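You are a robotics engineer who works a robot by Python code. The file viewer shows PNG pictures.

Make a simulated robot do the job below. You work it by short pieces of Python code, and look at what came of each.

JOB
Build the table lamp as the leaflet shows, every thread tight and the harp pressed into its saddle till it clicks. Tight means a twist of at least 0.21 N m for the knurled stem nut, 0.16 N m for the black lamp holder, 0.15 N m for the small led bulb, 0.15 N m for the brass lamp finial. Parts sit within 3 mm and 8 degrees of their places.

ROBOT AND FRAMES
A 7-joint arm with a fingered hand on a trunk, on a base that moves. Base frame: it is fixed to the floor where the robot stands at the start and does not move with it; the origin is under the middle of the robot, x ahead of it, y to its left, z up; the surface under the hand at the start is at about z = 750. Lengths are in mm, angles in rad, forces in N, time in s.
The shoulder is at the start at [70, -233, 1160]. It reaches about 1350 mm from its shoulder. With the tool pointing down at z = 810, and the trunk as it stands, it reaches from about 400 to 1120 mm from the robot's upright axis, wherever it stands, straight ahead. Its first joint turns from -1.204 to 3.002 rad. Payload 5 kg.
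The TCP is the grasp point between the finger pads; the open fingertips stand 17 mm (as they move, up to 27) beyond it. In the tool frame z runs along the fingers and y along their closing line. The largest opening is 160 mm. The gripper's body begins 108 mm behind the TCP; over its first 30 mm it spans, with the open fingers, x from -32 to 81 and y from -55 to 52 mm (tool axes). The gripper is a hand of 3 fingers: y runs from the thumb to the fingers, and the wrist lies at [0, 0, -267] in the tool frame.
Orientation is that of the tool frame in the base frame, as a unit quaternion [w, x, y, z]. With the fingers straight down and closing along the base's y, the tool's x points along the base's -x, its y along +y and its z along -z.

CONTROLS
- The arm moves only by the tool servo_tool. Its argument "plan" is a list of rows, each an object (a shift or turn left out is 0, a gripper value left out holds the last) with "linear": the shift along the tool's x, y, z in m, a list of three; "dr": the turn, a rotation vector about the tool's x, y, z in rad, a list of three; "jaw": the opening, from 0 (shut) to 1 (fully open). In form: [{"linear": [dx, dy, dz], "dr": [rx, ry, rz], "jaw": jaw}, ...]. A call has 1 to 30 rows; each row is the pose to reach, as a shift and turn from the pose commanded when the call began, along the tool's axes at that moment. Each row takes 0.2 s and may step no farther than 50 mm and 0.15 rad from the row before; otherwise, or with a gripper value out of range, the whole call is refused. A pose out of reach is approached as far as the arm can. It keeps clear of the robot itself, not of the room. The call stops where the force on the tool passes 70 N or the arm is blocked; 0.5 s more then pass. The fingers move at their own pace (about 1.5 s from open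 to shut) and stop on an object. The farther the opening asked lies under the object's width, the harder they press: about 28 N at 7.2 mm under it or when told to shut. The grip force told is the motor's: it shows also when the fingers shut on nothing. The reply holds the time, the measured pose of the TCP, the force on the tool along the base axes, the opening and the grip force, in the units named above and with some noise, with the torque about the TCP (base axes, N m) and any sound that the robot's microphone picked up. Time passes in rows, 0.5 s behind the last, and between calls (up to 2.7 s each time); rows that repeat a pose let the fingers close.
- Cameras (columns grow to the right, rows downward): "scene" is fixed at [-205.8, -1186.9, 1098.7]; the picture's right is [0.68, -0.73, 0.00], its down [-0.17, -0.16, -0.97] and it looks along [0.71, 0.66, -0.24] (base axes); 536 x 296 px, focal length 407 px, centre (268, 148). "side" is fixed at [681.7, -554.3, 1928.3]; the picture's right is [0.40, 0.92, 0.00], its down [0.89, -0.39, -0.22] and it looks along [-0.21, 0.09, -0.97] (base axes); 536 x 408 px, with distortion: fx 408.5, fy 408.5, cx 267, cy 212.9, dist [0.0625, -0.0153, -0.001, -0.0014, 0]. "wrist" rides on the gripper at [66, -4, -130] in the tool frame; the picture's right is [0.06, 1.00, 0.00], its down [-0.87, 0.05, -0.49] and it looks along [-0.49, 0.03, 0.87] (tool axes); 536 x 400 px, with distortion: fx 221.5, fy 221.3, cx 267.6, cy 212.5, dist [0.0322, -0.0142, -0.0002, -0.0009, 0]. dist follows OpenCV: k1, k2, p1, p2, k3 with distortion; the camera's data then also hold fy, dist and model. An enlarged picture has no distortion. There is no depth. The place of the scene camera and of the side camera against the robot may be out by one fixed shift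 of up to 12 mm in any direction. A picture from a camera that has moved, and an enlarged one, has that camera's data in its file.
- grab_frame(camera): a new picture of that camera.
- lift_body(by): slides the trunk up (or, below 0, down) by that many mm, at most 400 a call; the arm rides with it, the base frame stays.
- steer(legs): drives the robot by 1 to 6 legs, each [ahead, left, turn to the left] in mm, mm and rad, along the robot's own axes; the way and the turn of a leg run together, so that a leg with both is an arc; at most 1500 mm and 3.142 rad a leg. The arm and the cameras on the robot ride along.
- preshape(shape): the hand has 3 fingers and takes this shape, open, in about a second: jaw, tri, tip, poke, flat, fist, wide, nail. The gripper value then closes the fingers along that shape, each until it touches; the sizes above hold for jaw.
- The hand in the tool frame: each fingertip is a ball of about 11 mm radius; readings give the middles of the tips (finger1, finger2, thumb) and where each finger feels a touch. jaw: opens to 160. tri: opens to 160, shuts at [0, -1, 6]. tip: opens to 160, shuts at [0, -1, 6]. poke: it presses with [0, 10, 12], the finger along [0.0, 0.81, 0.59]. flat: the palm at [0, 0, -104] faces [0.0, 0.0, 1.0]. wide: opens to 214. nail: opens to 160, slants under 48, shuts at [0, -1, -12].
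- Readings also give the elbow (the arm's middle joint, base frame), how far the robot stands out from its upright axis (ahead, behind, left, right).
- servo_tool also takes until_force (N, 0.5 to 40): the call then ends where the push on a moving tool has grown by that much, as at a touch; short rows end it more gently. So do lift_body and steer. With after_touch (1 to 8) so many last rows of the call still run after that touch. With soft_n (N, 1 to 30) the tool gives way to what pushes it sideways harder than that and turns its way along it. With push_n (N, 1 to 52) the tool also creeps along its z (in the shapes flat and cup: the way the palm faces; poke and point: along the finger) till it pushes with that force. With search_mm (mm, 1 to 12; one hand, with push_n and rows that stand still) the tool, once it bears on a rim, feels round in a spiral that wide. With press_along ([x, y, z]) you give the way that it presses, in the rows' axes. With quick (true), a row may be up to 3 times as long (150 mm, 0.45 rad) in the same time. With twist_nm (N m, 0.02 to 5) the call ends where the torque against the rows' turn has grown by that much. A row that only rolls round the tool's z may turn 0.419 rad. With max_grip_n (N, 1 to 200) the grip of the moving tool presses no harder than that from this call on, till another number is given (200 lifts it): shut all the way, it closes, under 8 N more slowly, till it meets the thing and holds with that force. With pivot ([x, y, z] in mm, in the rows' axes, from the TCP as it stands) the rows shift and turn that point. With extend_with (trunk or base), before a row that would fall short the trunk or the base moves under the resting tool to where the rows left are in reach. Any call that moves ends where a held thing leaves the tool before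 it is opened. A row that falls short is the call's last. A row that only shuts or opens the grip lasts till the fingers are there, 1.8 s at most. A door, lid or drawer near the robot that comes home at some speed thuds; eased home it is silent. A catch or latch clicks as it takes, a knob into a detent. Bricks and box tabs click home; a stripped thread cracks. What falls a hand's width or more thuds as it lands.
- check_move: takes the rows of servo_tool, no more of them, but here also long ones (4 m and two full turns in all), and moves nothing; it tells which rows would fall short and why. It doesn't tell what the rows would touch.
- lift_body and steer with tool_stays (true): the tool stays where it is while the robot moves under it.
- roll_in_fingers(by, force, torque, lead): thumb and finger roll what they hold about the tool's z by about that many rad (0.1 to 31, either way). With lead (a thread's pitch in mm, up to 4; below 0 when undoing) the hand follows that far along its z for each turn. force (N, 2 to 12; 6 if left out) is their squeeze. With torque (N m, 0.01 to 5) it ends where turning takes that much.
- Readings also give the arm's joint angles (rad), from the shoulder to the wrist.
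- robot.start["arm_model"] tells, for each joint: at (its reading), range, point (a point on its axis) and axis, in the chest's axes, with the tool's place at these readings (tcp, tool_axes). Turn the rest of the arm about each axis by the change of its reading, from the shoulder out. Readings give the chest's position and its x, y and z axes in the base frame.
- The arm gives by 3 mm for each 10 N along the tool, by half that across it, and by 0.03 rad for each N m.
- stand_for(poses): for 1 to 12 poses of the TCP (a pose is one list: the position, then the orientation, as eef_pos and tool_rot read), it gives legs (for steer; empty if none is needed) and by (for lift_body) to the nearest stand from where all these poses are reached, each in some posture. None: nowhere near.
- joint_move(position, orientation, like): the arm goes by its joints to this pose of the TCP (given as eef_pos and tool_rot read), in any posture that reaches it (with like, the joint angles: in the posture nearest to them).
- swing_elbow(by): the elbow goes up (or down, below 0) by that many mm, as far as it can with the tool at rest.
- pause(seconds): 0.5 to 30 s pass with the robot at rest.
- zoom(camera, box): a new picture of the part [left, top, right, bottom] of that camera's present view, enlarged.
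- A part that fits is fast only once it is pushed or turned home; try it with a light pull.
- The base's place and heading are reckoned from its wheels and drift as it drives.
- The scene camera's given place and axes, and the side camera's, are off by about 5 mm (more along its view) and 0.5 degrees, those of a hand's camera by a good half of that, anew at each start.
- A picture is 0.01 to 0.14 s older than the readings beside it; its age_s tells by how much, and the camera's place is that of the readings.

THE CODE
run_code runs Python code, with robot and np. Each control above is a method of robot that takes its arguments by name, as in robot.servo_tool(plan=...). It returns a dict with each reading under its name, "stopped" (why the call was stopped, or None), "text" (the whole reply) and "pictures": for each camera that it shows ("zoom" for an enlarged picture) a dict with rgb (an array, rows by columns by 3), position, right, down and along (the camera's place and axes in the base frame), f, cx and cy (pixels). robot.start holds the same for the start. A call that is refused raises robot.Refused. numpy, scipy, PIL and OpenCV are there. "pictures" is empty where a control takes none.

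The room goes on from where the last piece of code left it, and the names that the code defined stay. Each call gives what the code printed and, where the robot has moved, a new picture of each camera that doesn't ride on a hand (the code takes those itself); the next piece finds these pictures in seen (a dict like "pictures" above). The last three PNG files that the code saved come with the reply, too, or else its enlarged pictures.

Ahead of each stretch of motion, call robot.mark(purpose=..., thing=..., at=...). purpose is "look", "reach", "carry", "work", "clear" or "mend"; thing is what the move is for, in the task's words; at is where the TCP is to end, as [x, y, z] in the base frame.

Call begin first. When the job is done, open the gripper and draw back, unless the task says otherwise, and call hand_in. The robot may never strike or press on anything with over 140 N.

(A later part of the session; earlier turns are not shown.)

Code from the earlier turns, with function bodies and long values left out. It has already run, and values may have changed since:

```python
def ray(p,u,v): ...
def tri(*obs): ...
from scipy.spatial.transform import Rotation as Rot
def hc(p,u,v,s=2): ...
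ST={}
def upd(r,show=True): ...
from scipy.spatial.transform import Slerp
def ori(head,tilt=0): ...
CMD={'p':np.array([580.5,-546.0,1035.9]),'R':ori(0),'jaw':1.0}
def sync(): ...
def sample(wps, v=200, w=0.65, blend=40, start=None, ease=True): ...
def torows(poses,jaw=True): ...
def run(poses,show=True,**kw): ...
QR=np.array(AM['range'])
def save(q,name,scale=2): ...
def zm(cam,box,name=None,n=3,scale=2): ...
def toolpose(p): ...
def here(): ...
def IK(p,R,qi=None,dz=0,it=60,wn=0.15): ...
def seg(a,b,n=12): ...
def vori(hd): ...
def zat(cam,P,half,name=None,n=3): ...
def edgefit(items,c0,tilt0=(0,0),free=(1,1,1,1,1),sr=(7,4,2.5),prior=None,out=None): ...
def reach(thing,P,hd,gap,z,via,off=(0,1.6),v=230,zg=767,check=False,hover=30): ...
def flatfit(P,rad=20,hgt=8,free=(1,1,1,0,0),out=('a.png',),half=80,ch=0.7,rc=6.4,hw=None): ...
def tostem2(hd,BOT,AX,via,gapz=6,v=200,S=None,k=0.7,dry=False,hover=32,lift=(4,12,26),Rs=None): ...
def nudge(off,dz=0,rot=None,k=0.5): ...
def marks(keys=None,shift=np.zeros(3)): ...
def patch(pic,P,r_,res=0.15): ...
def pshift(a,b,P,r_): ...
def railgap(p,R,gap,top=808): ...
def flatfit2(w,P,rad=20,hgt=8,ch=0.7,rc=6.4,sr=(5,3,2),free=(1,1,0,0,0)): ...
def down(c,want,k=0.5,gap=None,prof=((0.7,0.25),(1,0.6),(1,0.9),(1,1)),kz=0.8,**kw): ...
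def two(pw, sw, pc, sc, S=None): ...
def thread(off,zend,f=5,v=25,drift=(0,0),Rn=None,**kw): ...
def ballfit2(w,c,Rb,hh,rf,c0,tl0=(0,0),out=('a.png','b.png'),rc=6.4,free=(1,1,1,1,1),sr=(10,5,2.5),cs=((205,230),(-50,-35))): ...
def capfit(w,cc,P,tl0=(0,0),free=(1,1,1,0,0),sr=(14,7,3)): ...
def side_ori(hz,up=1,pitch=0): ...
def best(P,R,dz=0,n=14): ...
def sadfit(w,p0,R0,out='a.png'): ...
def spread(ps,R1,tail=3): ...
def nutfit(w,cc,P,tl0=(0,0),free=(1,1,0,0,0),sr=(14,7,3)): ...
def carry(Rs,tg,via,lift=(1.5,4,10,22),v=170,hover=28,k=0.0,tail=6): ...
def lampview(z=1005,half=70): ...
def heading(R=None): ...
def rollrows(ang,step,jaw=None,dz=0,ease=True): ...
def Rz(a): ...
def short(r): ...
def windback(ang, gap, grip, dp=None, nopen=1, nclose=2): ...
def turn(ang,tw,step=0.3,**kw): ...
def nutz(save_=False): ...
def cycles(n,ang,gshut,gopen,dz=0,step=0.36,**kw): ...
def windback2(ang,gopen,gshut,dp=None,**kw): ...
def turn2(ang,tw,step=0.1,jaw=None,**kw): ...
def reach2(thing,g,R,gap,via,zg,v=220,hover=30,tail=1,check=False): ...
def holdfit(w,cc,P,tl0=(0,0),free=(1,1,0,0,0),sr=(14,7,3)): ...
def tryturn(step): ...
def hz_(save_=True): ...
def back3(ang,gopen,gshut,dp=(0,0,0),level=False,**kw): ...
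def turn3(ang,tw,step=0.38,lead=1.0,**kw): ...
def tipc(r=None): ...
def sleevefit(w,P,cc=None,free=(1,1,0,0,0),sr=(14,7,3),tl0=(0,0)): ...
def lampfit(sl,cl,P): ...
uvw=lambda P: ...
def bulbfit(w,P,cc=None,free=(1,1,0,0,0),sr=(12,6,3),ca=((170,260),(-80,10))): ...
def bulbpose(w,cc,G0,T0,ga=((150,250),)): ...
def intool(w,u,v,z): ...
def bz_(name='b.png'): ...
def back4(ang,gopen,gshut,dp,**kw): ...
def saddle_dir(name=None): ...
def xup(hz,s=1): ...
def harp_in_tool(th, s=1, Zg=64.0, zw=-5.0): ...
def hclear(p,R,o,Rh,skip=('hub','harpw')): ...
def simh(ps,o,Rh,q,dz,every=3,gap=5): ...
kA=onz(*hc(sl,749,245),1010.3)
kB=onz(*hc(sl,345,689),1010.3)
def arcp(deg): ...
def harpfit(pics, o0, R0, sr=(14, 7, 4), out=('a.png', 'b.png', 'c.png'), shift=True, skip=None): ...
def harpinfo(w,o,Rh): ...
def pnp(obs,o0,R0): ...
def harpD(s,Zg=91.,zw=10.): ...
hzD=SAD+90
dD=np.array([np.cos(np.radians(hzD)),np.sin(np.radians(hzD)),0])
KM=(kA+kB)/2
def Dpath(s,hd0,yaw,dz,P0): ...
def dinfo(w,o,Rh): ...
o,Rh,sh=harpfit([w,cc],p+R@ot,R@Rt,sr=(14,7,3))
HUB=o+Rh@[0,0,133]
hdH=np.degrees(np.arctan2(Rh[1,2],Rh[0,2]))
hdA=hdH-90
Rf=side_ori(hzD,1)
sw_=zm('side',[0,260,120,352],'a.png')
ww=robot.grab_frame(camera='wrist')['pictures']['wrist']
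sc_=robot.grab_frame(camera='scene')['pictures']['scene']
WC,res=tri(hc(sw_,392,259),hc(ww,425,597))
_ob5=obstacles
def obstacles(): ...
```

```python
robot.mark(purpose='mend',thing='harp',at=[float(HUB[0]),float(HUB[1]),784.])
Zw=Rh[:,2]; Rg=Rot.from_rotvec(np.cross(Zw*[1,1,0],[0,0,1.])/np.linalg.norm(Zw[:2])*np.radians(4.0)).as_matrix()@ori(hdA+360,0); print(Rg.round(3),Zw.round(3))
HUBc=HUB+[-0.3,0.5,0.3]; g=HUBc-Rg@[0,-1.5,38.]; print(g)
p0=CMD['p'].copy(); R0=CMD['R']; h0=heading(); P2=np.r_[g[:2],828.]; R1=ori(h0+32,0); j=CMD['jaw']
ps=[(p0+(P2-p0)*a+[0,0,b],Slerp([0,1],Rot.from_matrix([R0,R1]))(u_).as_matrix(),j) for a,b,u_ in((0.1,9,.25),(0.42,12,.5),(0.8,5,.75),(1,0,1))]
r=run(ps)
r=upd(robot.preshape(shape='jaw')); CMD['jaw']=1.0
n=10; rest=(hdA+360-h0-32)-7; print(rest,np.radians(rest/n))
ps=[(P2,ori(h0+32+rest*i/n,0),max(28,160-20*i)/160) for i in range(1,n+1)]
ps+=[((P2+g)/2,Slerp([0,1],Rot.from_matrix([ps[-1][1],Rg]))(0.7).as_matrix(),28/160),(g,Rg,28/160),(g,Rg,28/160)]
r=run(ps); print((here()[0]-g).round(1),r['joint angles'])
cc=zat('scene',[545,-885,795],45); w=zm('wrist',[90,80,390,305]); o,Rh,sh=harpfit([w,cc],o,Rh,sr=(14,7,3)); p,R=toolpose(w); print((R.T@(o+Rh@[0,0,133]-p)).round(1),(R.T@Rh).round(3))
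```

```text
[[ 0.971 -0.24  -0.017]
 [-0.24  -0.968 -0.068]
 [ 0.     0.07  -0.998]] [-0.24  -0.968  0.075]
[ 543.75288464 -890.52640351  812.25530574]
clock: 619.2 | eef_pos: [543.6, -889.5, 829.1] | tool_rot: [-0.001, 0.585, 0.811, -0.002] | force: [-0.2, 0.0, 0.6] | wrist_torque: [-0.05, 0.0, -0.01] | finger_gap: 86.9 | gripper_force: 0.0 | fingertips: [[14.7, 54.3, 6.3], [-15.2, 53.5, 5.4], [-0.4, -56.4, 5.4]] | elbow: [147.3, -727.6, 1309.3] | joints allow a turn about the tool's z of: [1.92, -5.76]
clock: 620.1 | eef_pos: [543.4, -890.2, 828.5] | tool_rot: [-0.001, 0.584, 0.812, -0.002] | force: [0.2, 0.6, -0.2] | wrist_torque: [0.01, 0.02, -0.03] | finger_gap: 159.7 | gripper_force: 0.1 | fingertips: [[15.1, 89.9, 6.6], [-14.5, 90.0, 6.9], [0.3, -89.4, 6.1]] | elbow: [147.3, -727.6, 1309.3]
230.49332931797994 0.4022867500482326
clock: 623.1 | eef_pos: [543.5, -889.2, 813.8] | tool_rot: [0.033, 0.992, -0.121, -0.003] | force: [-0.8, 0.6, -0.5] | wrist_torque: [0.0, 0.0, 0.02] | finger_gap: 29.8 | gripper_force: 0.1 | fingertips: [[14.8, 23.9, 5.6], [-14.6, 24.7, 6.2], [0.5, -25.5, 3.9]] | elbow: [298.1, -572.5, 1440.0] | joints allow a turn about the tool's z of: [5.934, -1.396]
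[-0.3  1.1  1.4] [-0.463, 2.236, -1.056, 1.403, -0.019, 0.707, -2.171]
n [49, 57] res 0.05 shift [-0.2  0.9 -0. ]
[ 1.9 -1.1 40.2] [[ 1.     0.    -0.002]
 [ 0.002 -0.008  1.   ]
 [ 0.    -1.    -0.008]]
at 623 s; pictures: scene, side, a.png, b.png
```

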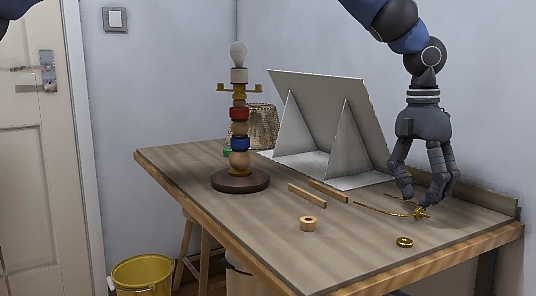

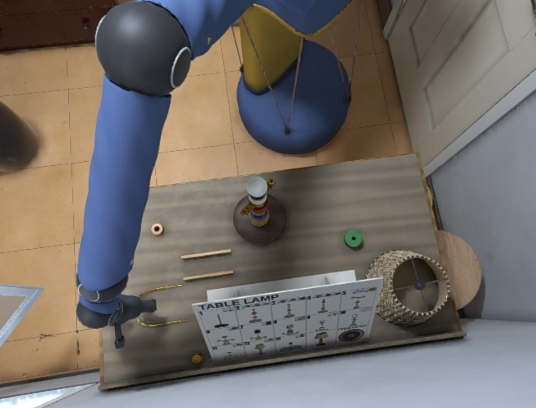

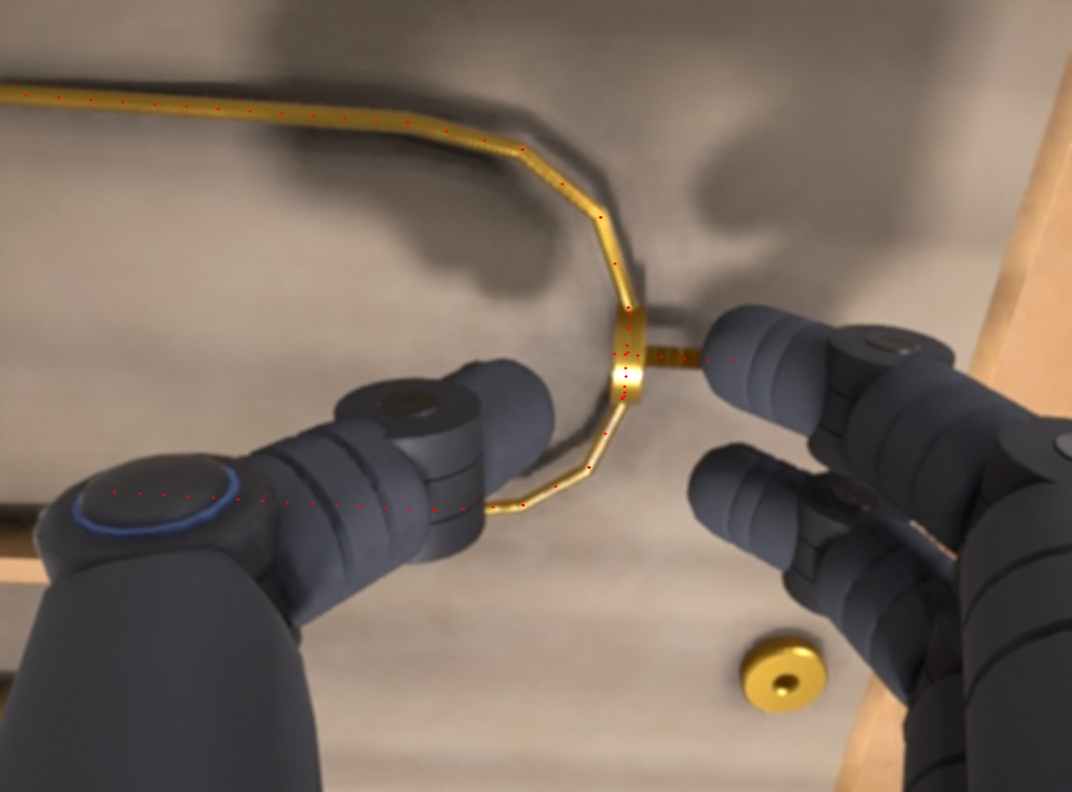

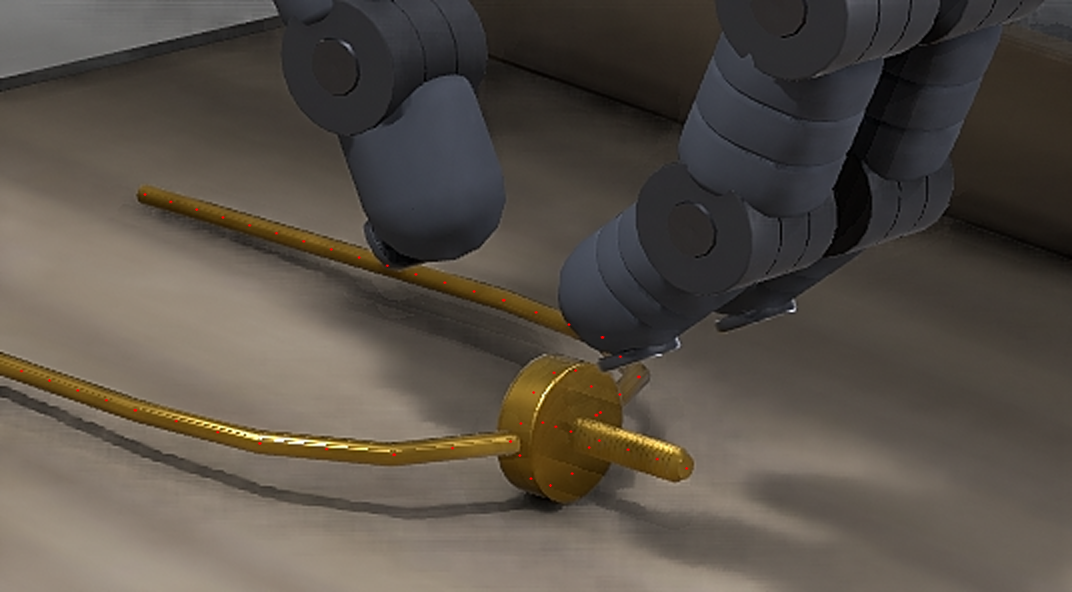

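```python
robot.mark(purpose='reach',thing='harp',at=[float(HUB[0]),float(HUB[1]),783.])
R=CMD['R']; p,_=here(); e=p-CMD['p']; et=R.T@e; print(et.round(1)); j=CMD['jaw']
d=np.array([1.3+0.3*et[0],0.0+0.3*et[1],0]); dz=31.7+0.7*et[2]
ps=[(CMD['p']+R@(d*a+[0,0,dz*b]),R,j) for a,b in((0.7,0.16),(1,0.32),(1,0.48),(1,0.64),(1,0.78),(1,0.9),(1,0.98),(1,1))]
r=run(ps,until_force=3); print(r.get('touch'))
cc=zat('scene',[545,-885,785],45); w=zm('wrist',[90,80,390,305]); o,Rh,sh=harpfit([w,cc],o,Rh,sr=(14,7,3)); p,R=toolpose(w); print((R.T@(o+Rh@[0,0,133]-p)).round(1),(R.T@Rh).round(3))
```

```text
[-0.6 -0.9 -1.5]
clock: 625.2 | eef_pos: [544.8, -891.0, 782.6] | tool_rot: [0.033, 0.992, -0.122, -0.003] | force: [1.3, -0.1, 2.0] | wrist_torque: [0.01, -0.04, -0.03] | finger_gap: 29.2 | gripper_force: 0.1 | fingertips: [[14.8, 23.9, 5.6], [-14.6, 24.7, 6.2], [0.5, -25.5, 3.9]] | touch: [-, -, [-2.5, -29.4, 18.8]] | elbow: [303.5, -580.1, 1417.4] | joints allow a turn about the tool's z of: [5.934, -1.396]
[None, None, [-2.5, -29.4, 18.8]]
n [49, 42] res 0.06 shift [-0.5  1.2 -0.6]
[ 1.9 -0.2  8.3] [[ 1.     0.002 -0.001]
 [ 0.001 -0.009  1.   ]
 [ 0.002 -1.    -0.009]]
at 625 s; pictures: scene, side, a.png, b.png
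```

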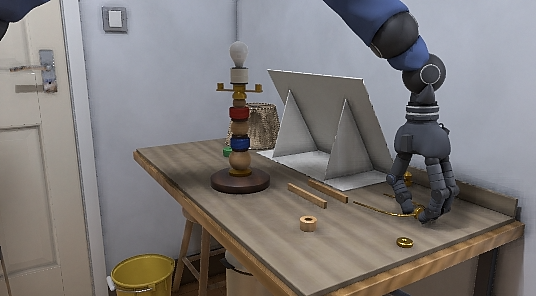

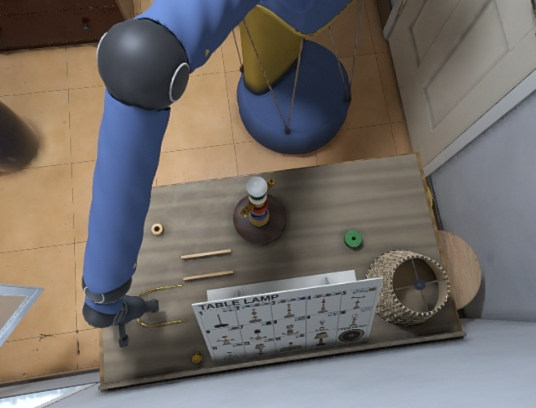

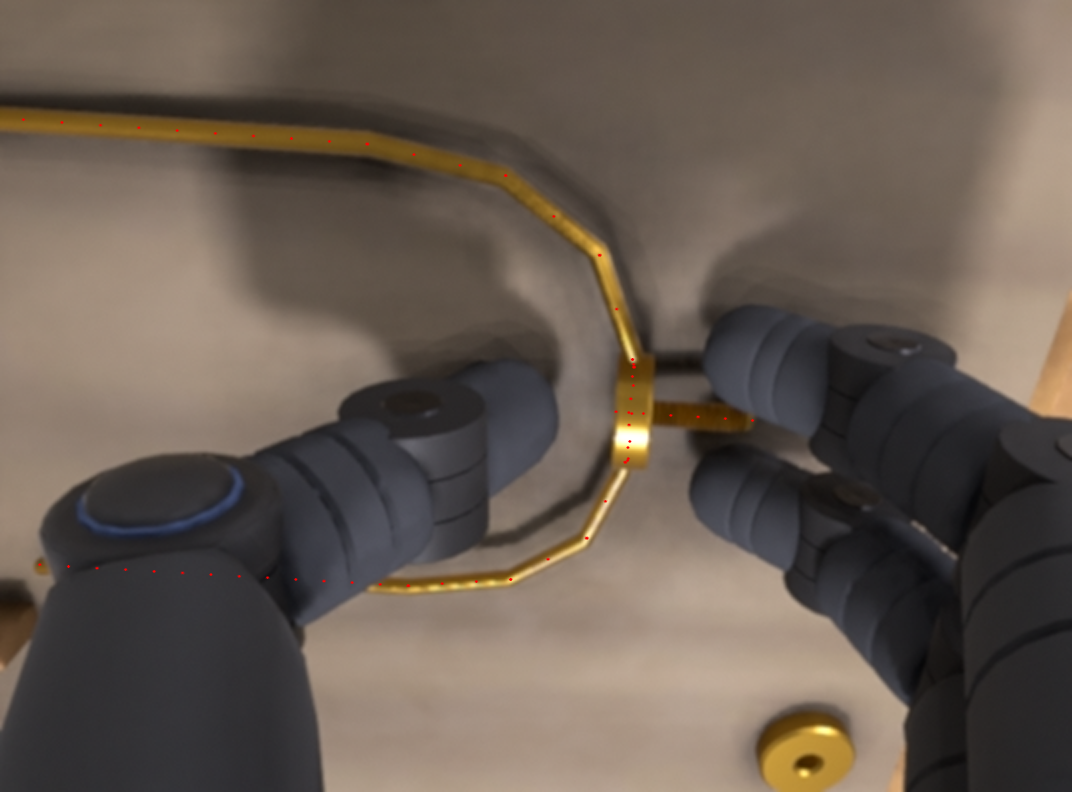

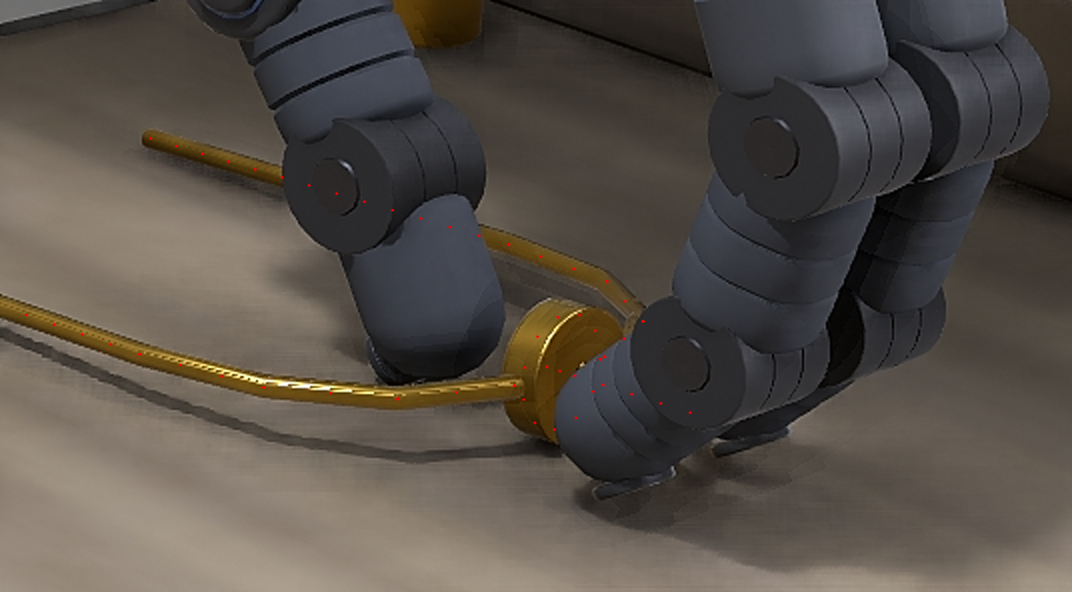

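```python
R=CMD['R']; p1=CMD['p']+R@[0.7,0.4,-0.2]
r=run([(p1,R,14/160),(p1,R,0.),(p1,R,0.)],max_grip_n=20); print(r.get('touch'))
cc=zat('scene',[545,-885,785],45); w=zm('wrist',[90,80,390,305]); o,Rh,sh=harpfit([w,cc],o,Rh,sr=(14,7,3)); p,R=toolpose(w); ot=R.T@(o-p); Rt=R.T@Rh; print((R.T@(o+Rh@[0,0,133]-p)).round(1),(R.T@Rh).round(3))
```

```text
clock: 627.6 | eef_pos: [544.8, -893.1, 780.3] | tool_rot: [0.033, 0.992, -0.122, -0.003] | force: [0.2, -0.6, 0.1] | mean force: [0.18, 0.19, 0.06] | wrist_torque: [-0.02, -0.03, -0.01] | finger_gap: 8.3 | gripper_force: 20.2 | fingertips: [[14.6, 12.2, 4.4], [-15.3, 11.5, 5.0], [0.2, -10.4, 3.3]] | touch: [[13.3, 4.6, 4.8], [-10.8, 4.9, 5.2], [0.5, -1.4, 3.1]] | elbow: [302.7, -579.9, 1418.9] | joints allow a turn about the tool's z of: [5.934, -1.396]
[[13.3, 4.6, 4.8], [-10.8, 4.9, 5.2], [0.5, -1.4, 3.1]]
n [45, 43] res 0.06 shift [-0.4  1.  -0.4]
[1.5 0.3 5.8] [[ 0.999 -0.001  0.043]
 [-0.043  0.038  0.998]
 [-0.003 -0.999  0.038]]
at 628 s; pictures: scene, side, a.png, b.png
```

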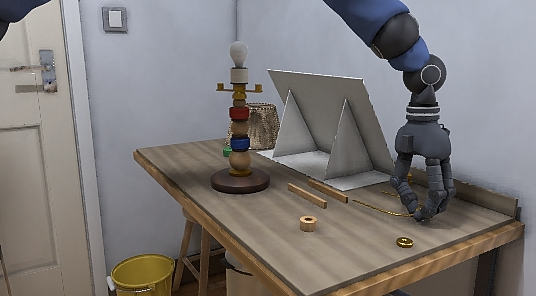

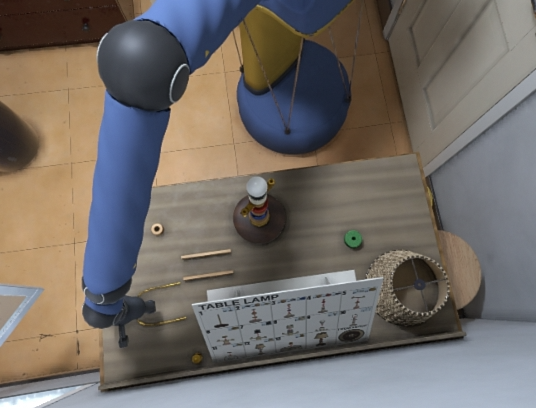

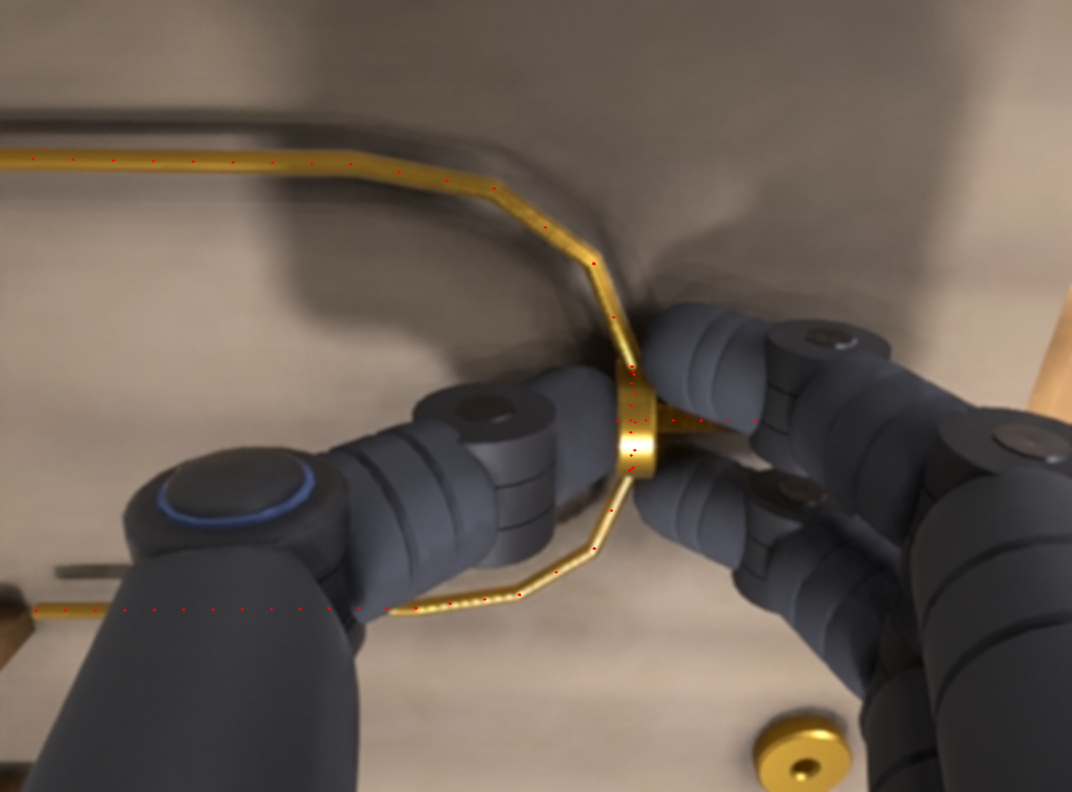

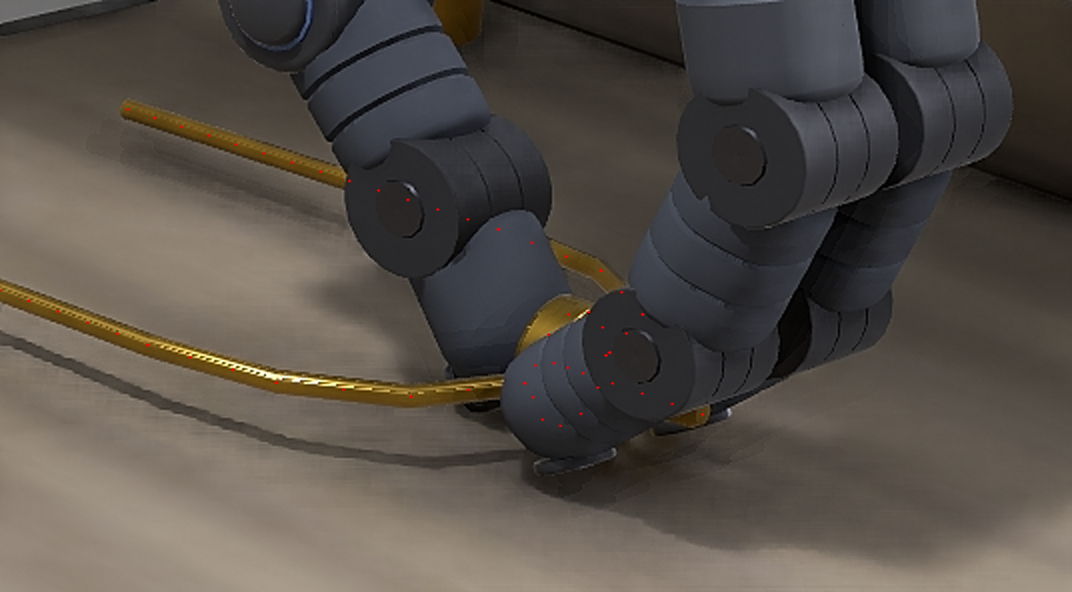

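```python
def onx(pic,u,v,x,w_):
    p,R=toolpose(w_); o_,d=ray(*hc(pic,u,v)); o_=R.T@(o_-p); d=R.T@d; return o_+d*(x-o_[0])/d[0]
for x in(11.5,12.5,13.5): print(x,onx(w,487,408,x,w).round(1),onx(cc,397,208,-x,w).round(1))
print('rim',onx(w,413,412,12,w).round(1),onx(w,556,412,12,w).round(1))
print('mid',onx(w,236,485,14,w).round(1))
ZBT=zat('scene',[439,-479,1085],24,'a.png'); G,_,m=edgefit([(ZBT,22.3,0,(150,390),'S')],[439,-479.4,1084.],free=(1,0,1,0,0),sr=(10,5,3),out=('a.png',)); print(G,m)
sk=zat('scene',[439,-479,1003],26,'b.png'); sk2=zat('side',kB,8,'c.png')
```

```text
11.5 [ 11.5 -25.7 -13.3] [-11.5 -26.9 -17.6]
12.5 [ 12.5 -25.3 -15.3] [-12.5 -26.1 -18. ]
13.5 [ 13.5 -25.  -17.4] [-13.5 -25.3 -18.4]
rim [ 12.  -37.3 -17.5] [ 12.  -13.7 -14.3]
mid [ 14.  -53.8 -46.4]
[ 439.24116097 -479.4        1083.72752364] 1.277507173288785
at 628 s; pictures: a.png, b.png, c.png
```

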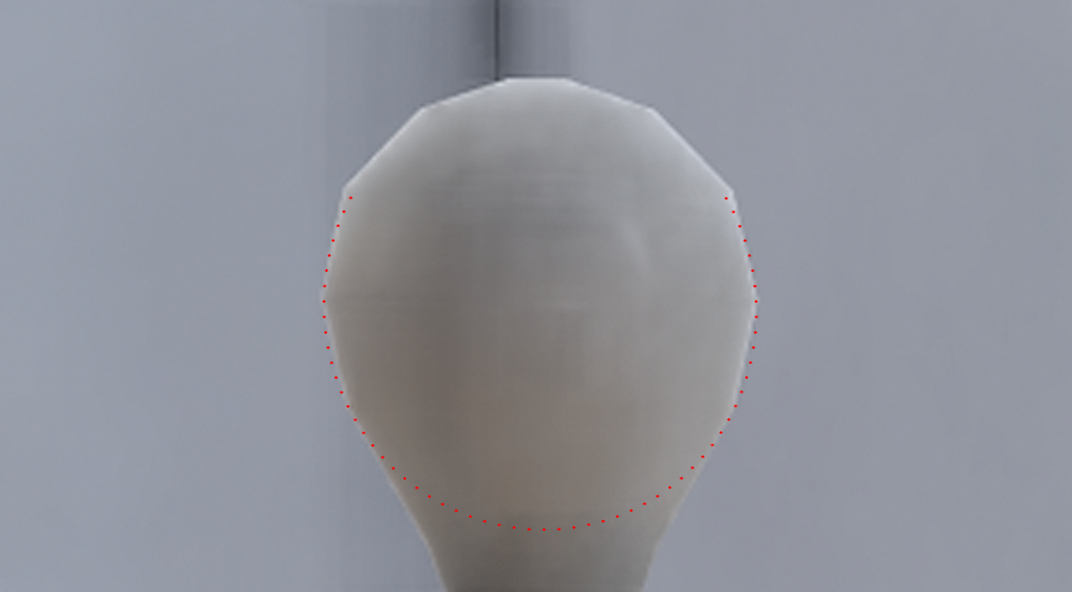

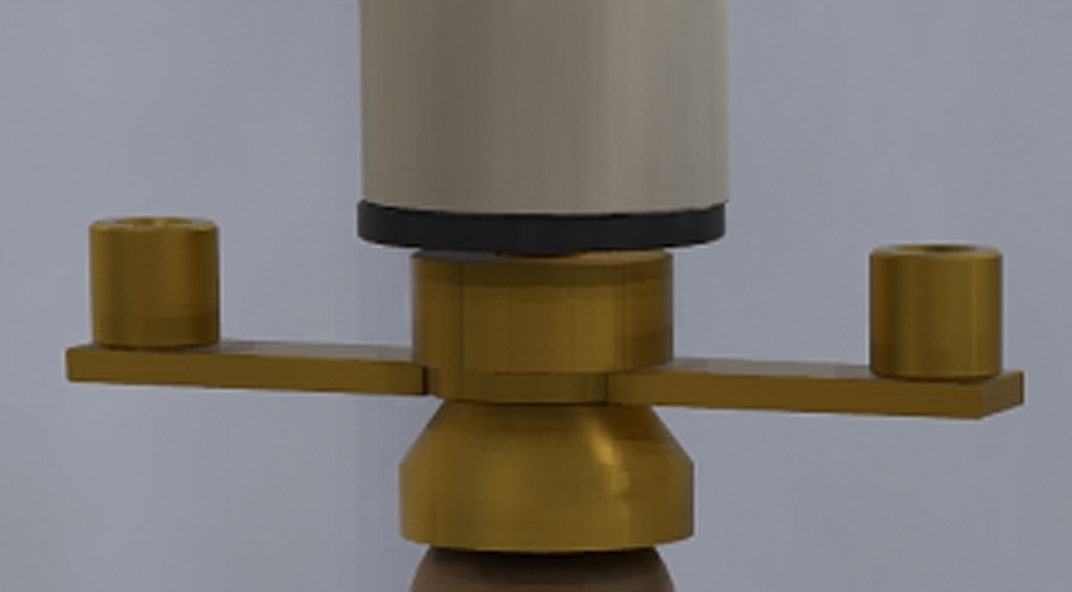

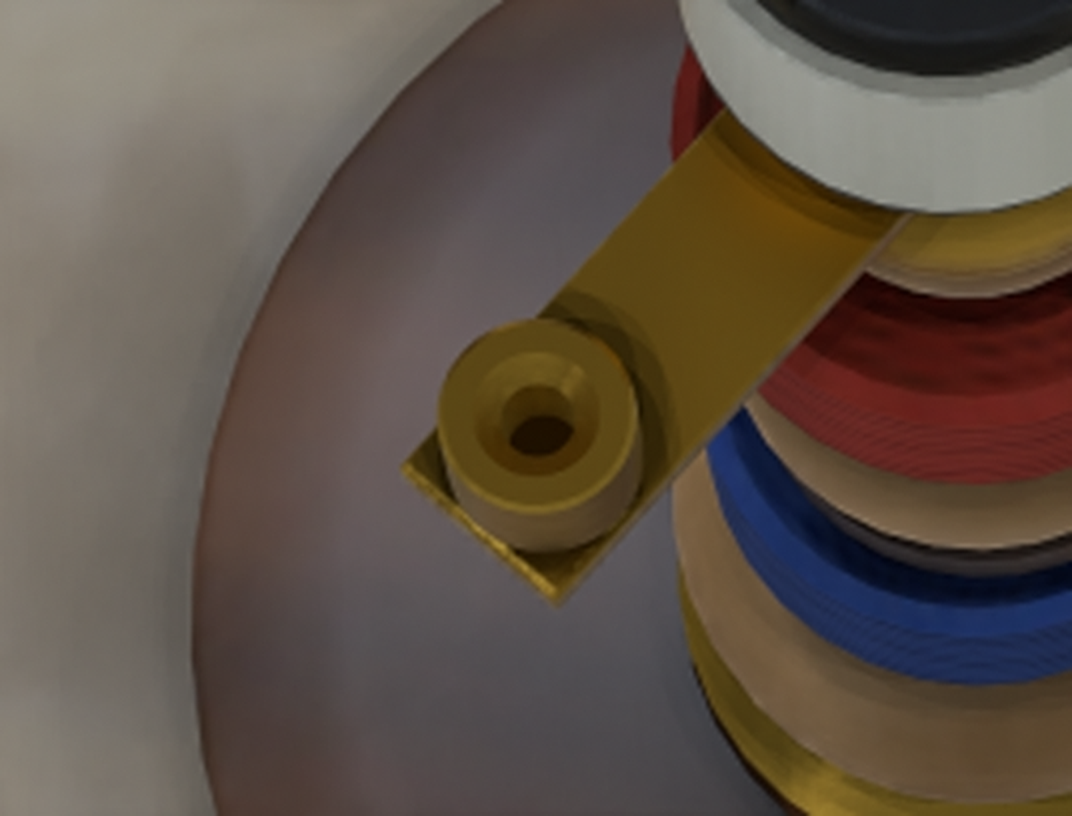

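```python
def Aori(hz,b):
    # b=0: hand straight down, harp flat; b=1: hand level along hz, fingers on top
    return side_ori(hz,1,90*(1-b))
print((Aori(256,0).T@ori(166,0)).round(2))
def Apath(P0,R0,Pf,Rf,var=0):
    wp=[([505,-835,1100],Aori(192,0.05)),([462,-735,1170],Aori(128,0.35)),([432,-585,1190],Aori(80,0.88)),(Pf+[0,-8,22],Aori(46,1.0)),(Pf,Rf)]
    return sample(wp,start=(P0,R0,0.),v=160,w=0.7,blend=50)
Rf=side_ori(hzD,1); Pf=np.r_[KM[:2],1018.]-Rf@ot
for dz in(200,260):
    P0=CMD['p']+[0,0,dz]; ps=Apath(P0,CMD['R'],Pf,Rf); print(dz,len(ps)); simh(ps,ot,Rt,np.array(ST['joint angles']),dz,3,gap=66)
```

```text
[[ 1.  0. -0.]
 [-0.  1.  0.]
 [ 0. -0.  1.]]
200 33
0 [ 542. -889.  990.] e0 m0.37 j2 [-0.5  2.2 -1.   1.4 -0.1  0.7 -2.1] [ 303. -589. 1616.] [(98, 'leaflet'), (114, 'wall')] [(59, 'leaflet'), (134, 'strut0.2')]
3 [ 527. -867. 1034.] e0 m0.34 j2 [-0.3  2.2 -1.   1.4 -0.3  0.7 -1.8] [ 267. -593. 1653.] [(101, 'leaflet'), (136, 'wall')] [(40, 'leaflet'), (130, 'strut0.2')]
6 [ 512. -846. 1078.] e0 m0.31 j2 [-0.2  2.3 -1.   1.5 -0.5  0.8 -1.5] [ 225. -603. 1680.] [(119, 'leaflet'), (163, 'wall')] [(52, 'leaflet'), (144, 'strut0.2')]
9 [ 497. -817. 1112.] e0 m0.31 j2 [-0.1  2.3 -0.9  1.5 -0.7  0.9 -1.2] [ 211. -608. 1685.] [(135, 'leaflet'), (166, 'wall')] [(84, 'leaflet'), (169, 'strut0.2')]
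12 [ 482. -782. 1137.] e0 m0.33 j2 [-0.2  2.2 -0.9  1.4 -0.9  1.1 -1. ] [ 228. -606. 1674.] [(143, 'leaflet'), (162, 'wall')] [(96, 'leaflet'), (184, 'strut0.2')]
15 [ 468. -747. 1161.] e0 m0.34 j2 [-0.2  2.2 -0.8  1.4 -1.   1.3 -0.8] [ 238. -604. 1668.] [(155, 'wall'), (158, 'leaflet')] [(108, 'leaflet'), (202, 'strut0.2')]
18 [ 455. -701. 1175.] e0 m0.39 j2 [-0.1  2.2 -0.9  1.4 -1.1  1.5 -0.6] [ 217. -631. 1651.] [(162, 'leaflet'), (170, 'wall')] [(98, 'leaflet'), (193, 'strut0.2')]
21 [ 444. -647. 1182.] e0 m0.30 j5 [ 0.3  2.1 -1.1  1.4 -1.2  1.6 -0.3] [ 119. -714. 1583.] [(161, 'globe'), (171, 'leaflet')] [(100, 'leaflet'), (154, 'globe')]
24 [ 435. -592. 1188.] e0 m0.33 j5 [ 1.5  2.1 -1.6  1.6 -1.1  1.3  0.4] [ -54. -785. 1369.] [(99, 'globe'), (129, 'stem')] [(110, 'globe'), (113, 'sock')]
27 [ 435. -527. 1180.] e0 m0.13 j2 [ 2.1  2.4 -1.8  2.  -0.9  0.9  0.9] [-184. -721. 1145.] [(36, 'globe'), (73, 'stem')] [(30, 'globe'), (35, 'stem')]
30 [ 437. -480. 1163.] e26 m0.00 j2 [ 1.9  2.6 -2.   2.3 -0.2  0.4  1.1] [-277. -699. 1181.] [(-12, 'globe'), (35, 'stem')] [(18, 'sock'), (22, 'globe')]
32 [ 437. -476. 1151.] e0 m0.03 j2 [ 1.7  2.5 -2.1  2.4  0.2  0.2  1.1] [-289. -719. 1279.] [(-20, 'globe'), (23, 'stem')] [(3, 'sock'), (21, 'globe')]
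260 33
0 [ 542. -889. 1046.] e0 m0.38 j2 [-0.5  2.2 -1.   1.4 -0.1  0.7 -2.1] [ 304. -590. 1674.] [(114, 'wall'), (115, 'leaflet')] [(67, 'leaflet'), (147, 'strut0.2')]
3 [ 527. -867. 1068.] e0 m0.37 j2 [-0.4  2.2 -1.   1.4 -0.3  0.7 -1.8] [ 273. -601. 1697.] [(115, 'leaflet'), (136, 'wall')] [(50, 'leaflet'), (145, 'strut0.2')]
6 [ 512. -846. 1089.] e0 m0.37 j2 [-0.2  2.2 -1.   1.5 -0.4  0.7 -1.5] [ 237. -617. 1712.] [(125, 'leaflet'), (163, 'wall')] [(61, 'leaflet'), (151, 'strut0.2')]
9 [ 497. -817. 1112.] e0 m0.38 j2 [-0.2  2.2 -0.9  1.5 -0.7  0.8 -1.2] [ 224. -625. 1712.] [(135, 'leaflet'), (166, 'wall')] [(84, 'leaflet'), (169, 'strut0.2')]
12 [ 482. -782. 1137.] e0 m0.40 j2 [-0.2  2.2 -0.8  1.4 -0.9  1.  -1. ] [ 236. -626. 1701.] [(143, 'leaflet'), (162, 'wall')] [(96, 'leaflet'), (184, 'strut0.2')]
15 [ 468. -747. 1161.] e0 m0.42 j2 [-0.2  2.1 -0.8  1.4 -1.   1.2 -0.7] [ 238. -629. 1693.] [(156, 'wall'), (158, 'leaflet')] [(108, 'leaflet'), (202, 'strut0.2')]
18 [ 455. -701. 1175.] e0 m0.42 j5 [-0.1  2.1 -0.9  1.4 -1.   1.4 -0.5] [ 212. -659. 1671.] [(162, 'leaflet'), (171, 'wall')] [(98, 'leaflet'), (193, 'strut0.2')]
21 [ 444. -647. 1182.] e0 m0.34 j5 [ 0.5  2.  -1.1  1.4 -1.1  1.5 -0.3] [ 118. -733. 1598.] [(161, 'globe'), (171, 'leaflet')] [(100, 'leaflet'), (154, 'globe')]
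24 [ 435. -592. 1188.] e0 m0.40 j5 [ 1.6  2.1 -1.7  1.6 -1.1  1.3  0.3] [ -44. -785. 1417.] [(99, 'globe'), (129, 'stem')] [(110, 'globe'), (113, 'sock')]
27 [ 435. -527. 1180.] e0 m0.13 j2 [ 2.1  2.4 -1.9  1.9 -0.8  0.9  0.8] [-190. -720. 1206.] [(36, 'globe'), (73, 'stem')] [(30, 'globe'), (35, 'stem')]
30 [ 437. -480. 1163.] e7 m0.00 j2 [ 1.9  2.6 -2.1  2.2 -0.1  0.5  1.1] [-282. -699. 1246.] [(-12, 'globe'), (35, 'stem')] [(18, 'sock'), (22, 'globe')]
32 [ 437. -476. 1151.] e0 m0.07 j2 [ 1.7  2.5 -2.3  2.3  0.3  0.2  1.1] [-273. -724. 1321.] [(-20, 'globe'), (23, 'stem')] [(3, 'sock'), (21, 'globe')]
at 628 s; pictures: none, as the robot has not moved
```

```python
robot.mark(purpose='carry',thing='harp',at=[437.,-478.,1137.])
r=upd(robot.lift_body(by=250)); sync(); print(r['joint angles'],r.get('touch'))
w=zm('wrist',[90,80,390,305]); p,R=toolpose(w); cc=zat('scene',p+R@(ot+Rt@[0,0,90]),50); o,Rh,sh=harpfit([w,cc],p+R@ot,R@Rt,sr=(14,7,3)); ot=R.T@(o-p); Rt=R.T@Rh; print((ot+Rt@[0,0,133]).round(1),Rt.round(3))
Pf=np.r_[KM[:2],1018.]-Rf@ot
ps=Apath(CMD['p'],CMD['R'],Pf,Rf); print(len(ps)); print(robot.check_move(plan=torows(ps[1::2]+ps[-1:],False))['text'])
```

```text
clock: 631.1 | eef_pos: [544.8, -893.1, 1031.3] | tool_rot: [0.033, 0.992, -0.122, -0.003] | force: [0.0, -0.4, -0.7] | wrist_torque: [-0.01, 0.0, 0.0] | finger_gap: 7.7 | gripper_force: 20.1 | fingertips: [[14.6, 12.2, 4.4], [-15.3, 11.5, 5.0], [-0.4, -12.1, 2.7]] | touch: [[12.2, 3.6, 5.4], [-11.6, 5.0, 5.8], [-0.1, -2.8, 3.5]] | elbow: [303.3, -581.6, 1669.4]
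[-0.492, 2.203, -1.03, 1.393, -0.024, 0.679, -2.173] [[12.2, 3.6, 5.4], [-11.6, 5.0, 5.8], [-0.1, -2.8, 3.5]]
n [42, 64] res 0.03 shift [-0.3  0.5 -1.2]
[1.5 0.1 6.1] [[ 0.999 -0.017  0.041]
 [-0.04   0.043  0.998]
 [-0.019 -0.999  0.043]]
33
would fall short: row 13, 14, 15, 16, 17 (row 13: joint 2, 7 at its end (1 is at the shoulder); short by 14.0 mm and 2.199 rad; another posture of the arm reaches the last pose; with extend_with the robot looks for a place from which the rows are in reach)
fingertips at the last pose, as now bent (base frame): [[434.0, -459.0, 1161.0], [447.0, -486.0, 1161.0], [439.0, -473.0, 1137.0]]
at 631 s; pictures: scene, side, a.png, b.png
```

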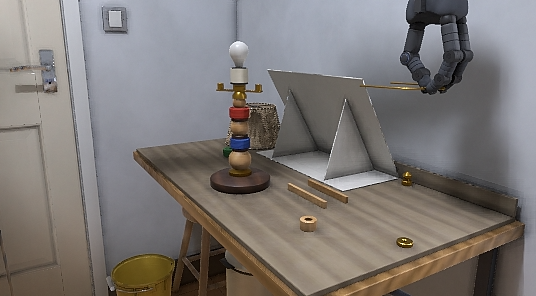

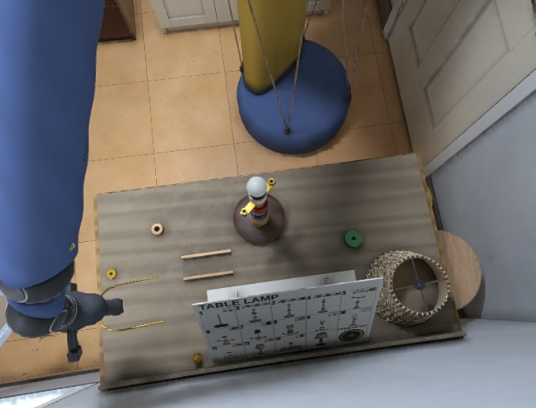

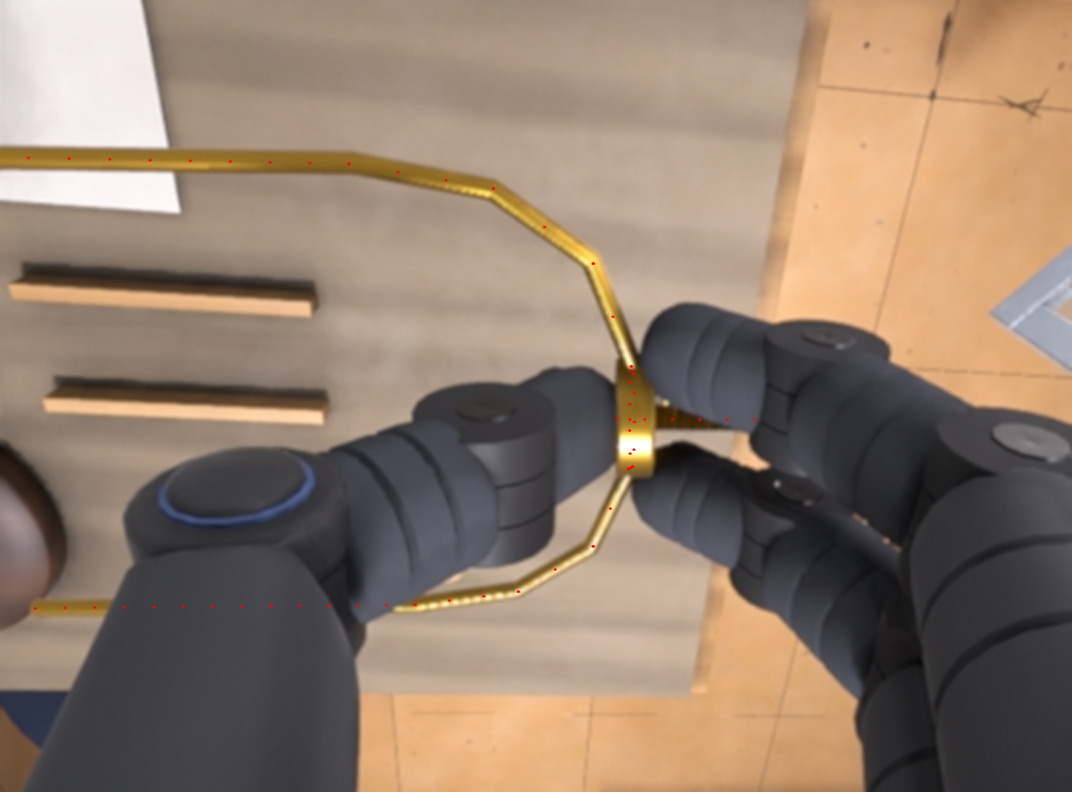

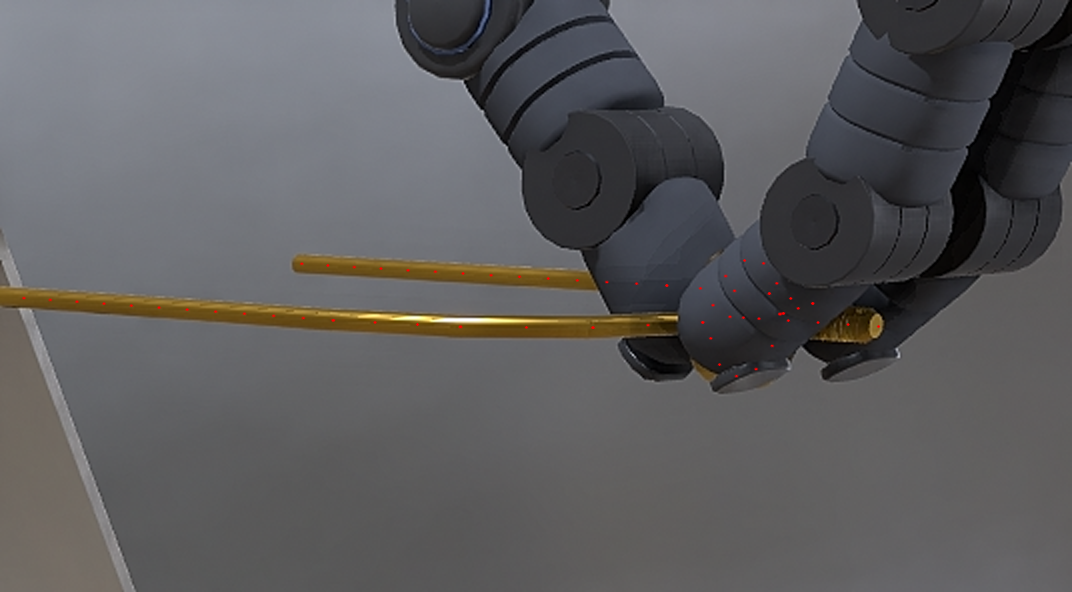

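```python
def unwrap(rows):
    prev=np.zeros(3)
    for x in rows:
        v=np.array(x['dr']); a=np.linalg.norm(v)
        if a>1e-6:
            alt=v*(a-2*np.pi)/a
            if np.linalg.norm(alt-prev)<np.linalg.norm(v-prev): v=alt
        x['dr']=[float(b) for b in v]; prev=v
    return rows
sel=ps[3:]; rows=unwrap(torows(sel,False)); print([round(float(np.linalg.norm(x['dr'])),2) for x in rows]); print(robot.check_move(plan=rows)['text'])
def q4(R): x,y,z,w_=Rot.from_matrix(R).as_quat(); return [float(w_),float(x),float(y),float(z)]
print(robot.stand_for(poses=[[*map(float,Pf)]+q4(Rf)])['text'])
```

```text
[0.49, 0.63, 0.77, 0.91, 1.05, 1.19, 1.32, 1.45, 1.58, 1.71, 1.85, 1.98, 2.12, 2.25, 2.35, 2.44, 2.54, 2.64, 2.74, 2.84, 2.94, 3.04, 3.14, 3.24, 3.34, 3.44, 3.53, 3.63, 3.73, 3.78]
every row is in reach
fingertips at the last pose, as now bent (base frame): [[434.0, -459.0, 1161.0], [447.0, -486.0, 1161.0], [439.0, -473.0, 1137.0]]
legs: []
by: 0.0
at 631 s; pictures: scene, side
```

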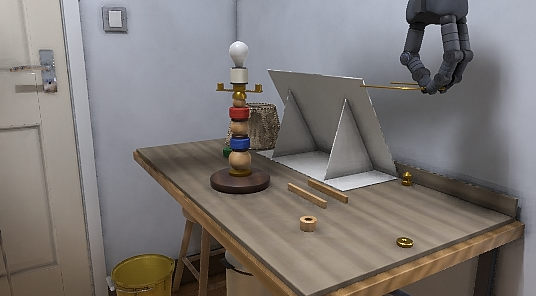

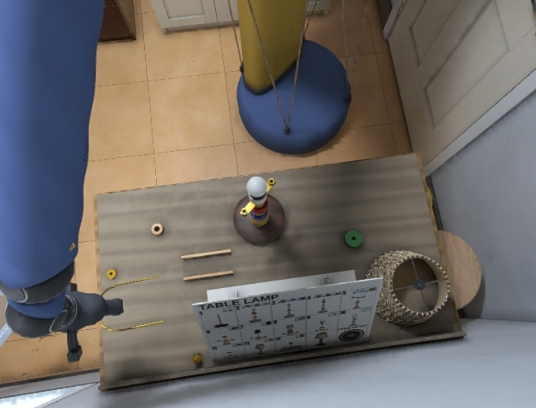

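```python
_torows=torows
def torows(poses,jaw=True): return unwrap(_torows(poses,jaw))
XA=(kA-kB); XA[2]=0; XA/=np.linalg.norm(XA); RHW=np.stack([XA,np.cross([0,0,1.],XA),[0,0,1.]],1)
Rf=RHW@Rt.T; Pf=np.r_[KM[:2],1026.]-Rf@ot; print(Pf,Rf.round(3))
wp=[([505,-835,1100],Aori(192,0.05)),([462,-735,1170],Aori(128,0.35)),([432,-585,1195],Aori(80,0.88)),(Pf+[0,-8,22],Aori(46,1.0)),(Pf,Rf)]
ps=sample(wp,v=160,w=0.72,blend=50); print(len(ps), max(np.linalg.norm(Rot.from_matrix(a[1].T@b[1]).as_rotvec()) for a,b in zip(ps[:-1],ps[1:])))
print(robot.check_move(plan=torows(ps[-30:],False))['text'])
r=run(ps[:23],False); print(short(r),r['joint angles'],r['elbow'])
if not r['stopped']:
    print(robot.check_move(plan=torows(ps[23:],False))['text'].split('\n')[0])
    r=run(ps[23:]+[ps[-1]]); print(r['joint angles'],(here()[0]-Pf).round(1))
w=robot.grab_frame(camera='wrist')['pictures']['wrist']; save(w,'a.png',2); cc=zat('scene',[439,-479,1090],70,'b.png'); sl=zat('side',[439,-479,1060],45,'c.png')
```

```text
[ 434.34618526 -482.9890669  1158.62600867] [[-0.416 -0.022  0.909]
 [ 0.909 -0.055  0.414]
 [ 0.041  0.998  0.043]]
33 0.14010732254756111
every row is in reach
fingertips at the last pose, as now bent (base frame): [[431.0, -466.0, 1170.0], [444.0, -494.0, 1168.0], [436.0, -480.0, 1145.0]]
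t637.1 p[439.2, -626.2, 1190.0] F[-0.1, 1.2, 0.8] Tz0.0 gap6.9 g20.2 q7 -0.18  [] [0.913, 1.97, -1.346, 1.47, -1.297, 1.428, -0.18] [52.5, -760.5, 1527.9]
every row is in reach
clock: 641.4 | eef_pos: [433.9, -481.1, 1159.0] | tool_rot: [0.377, 0.384, 0.575, 0.616] | force: [0.5, -0.8, -0.5] | wrist_torque: [0.02, -0.05, -0.01] | finger_gap: 6.7 | gripper_force: 20.5 | fingertips: [[15.4, 11.1, 4.8], [-15.3, 11.5, 5.0], [0.3, -11.5, 3.3]] | touch: [[12.4, 4.1, 4.5], [-9.7, 5.9, 5.3], [0.8, -2.5, 4.1]] | elbow: [-297.1, -705.9, 1289.0] | joints allow a turn about the tool's z of: [1.92, -4.189]
[1.798, 2.555, -2.257, 2.313, 0.209, 0.244, 1.086] [-1.5  1.3 -0.2]
at 641 s; pictures: scene, side, a.png, b.png, c.png
```

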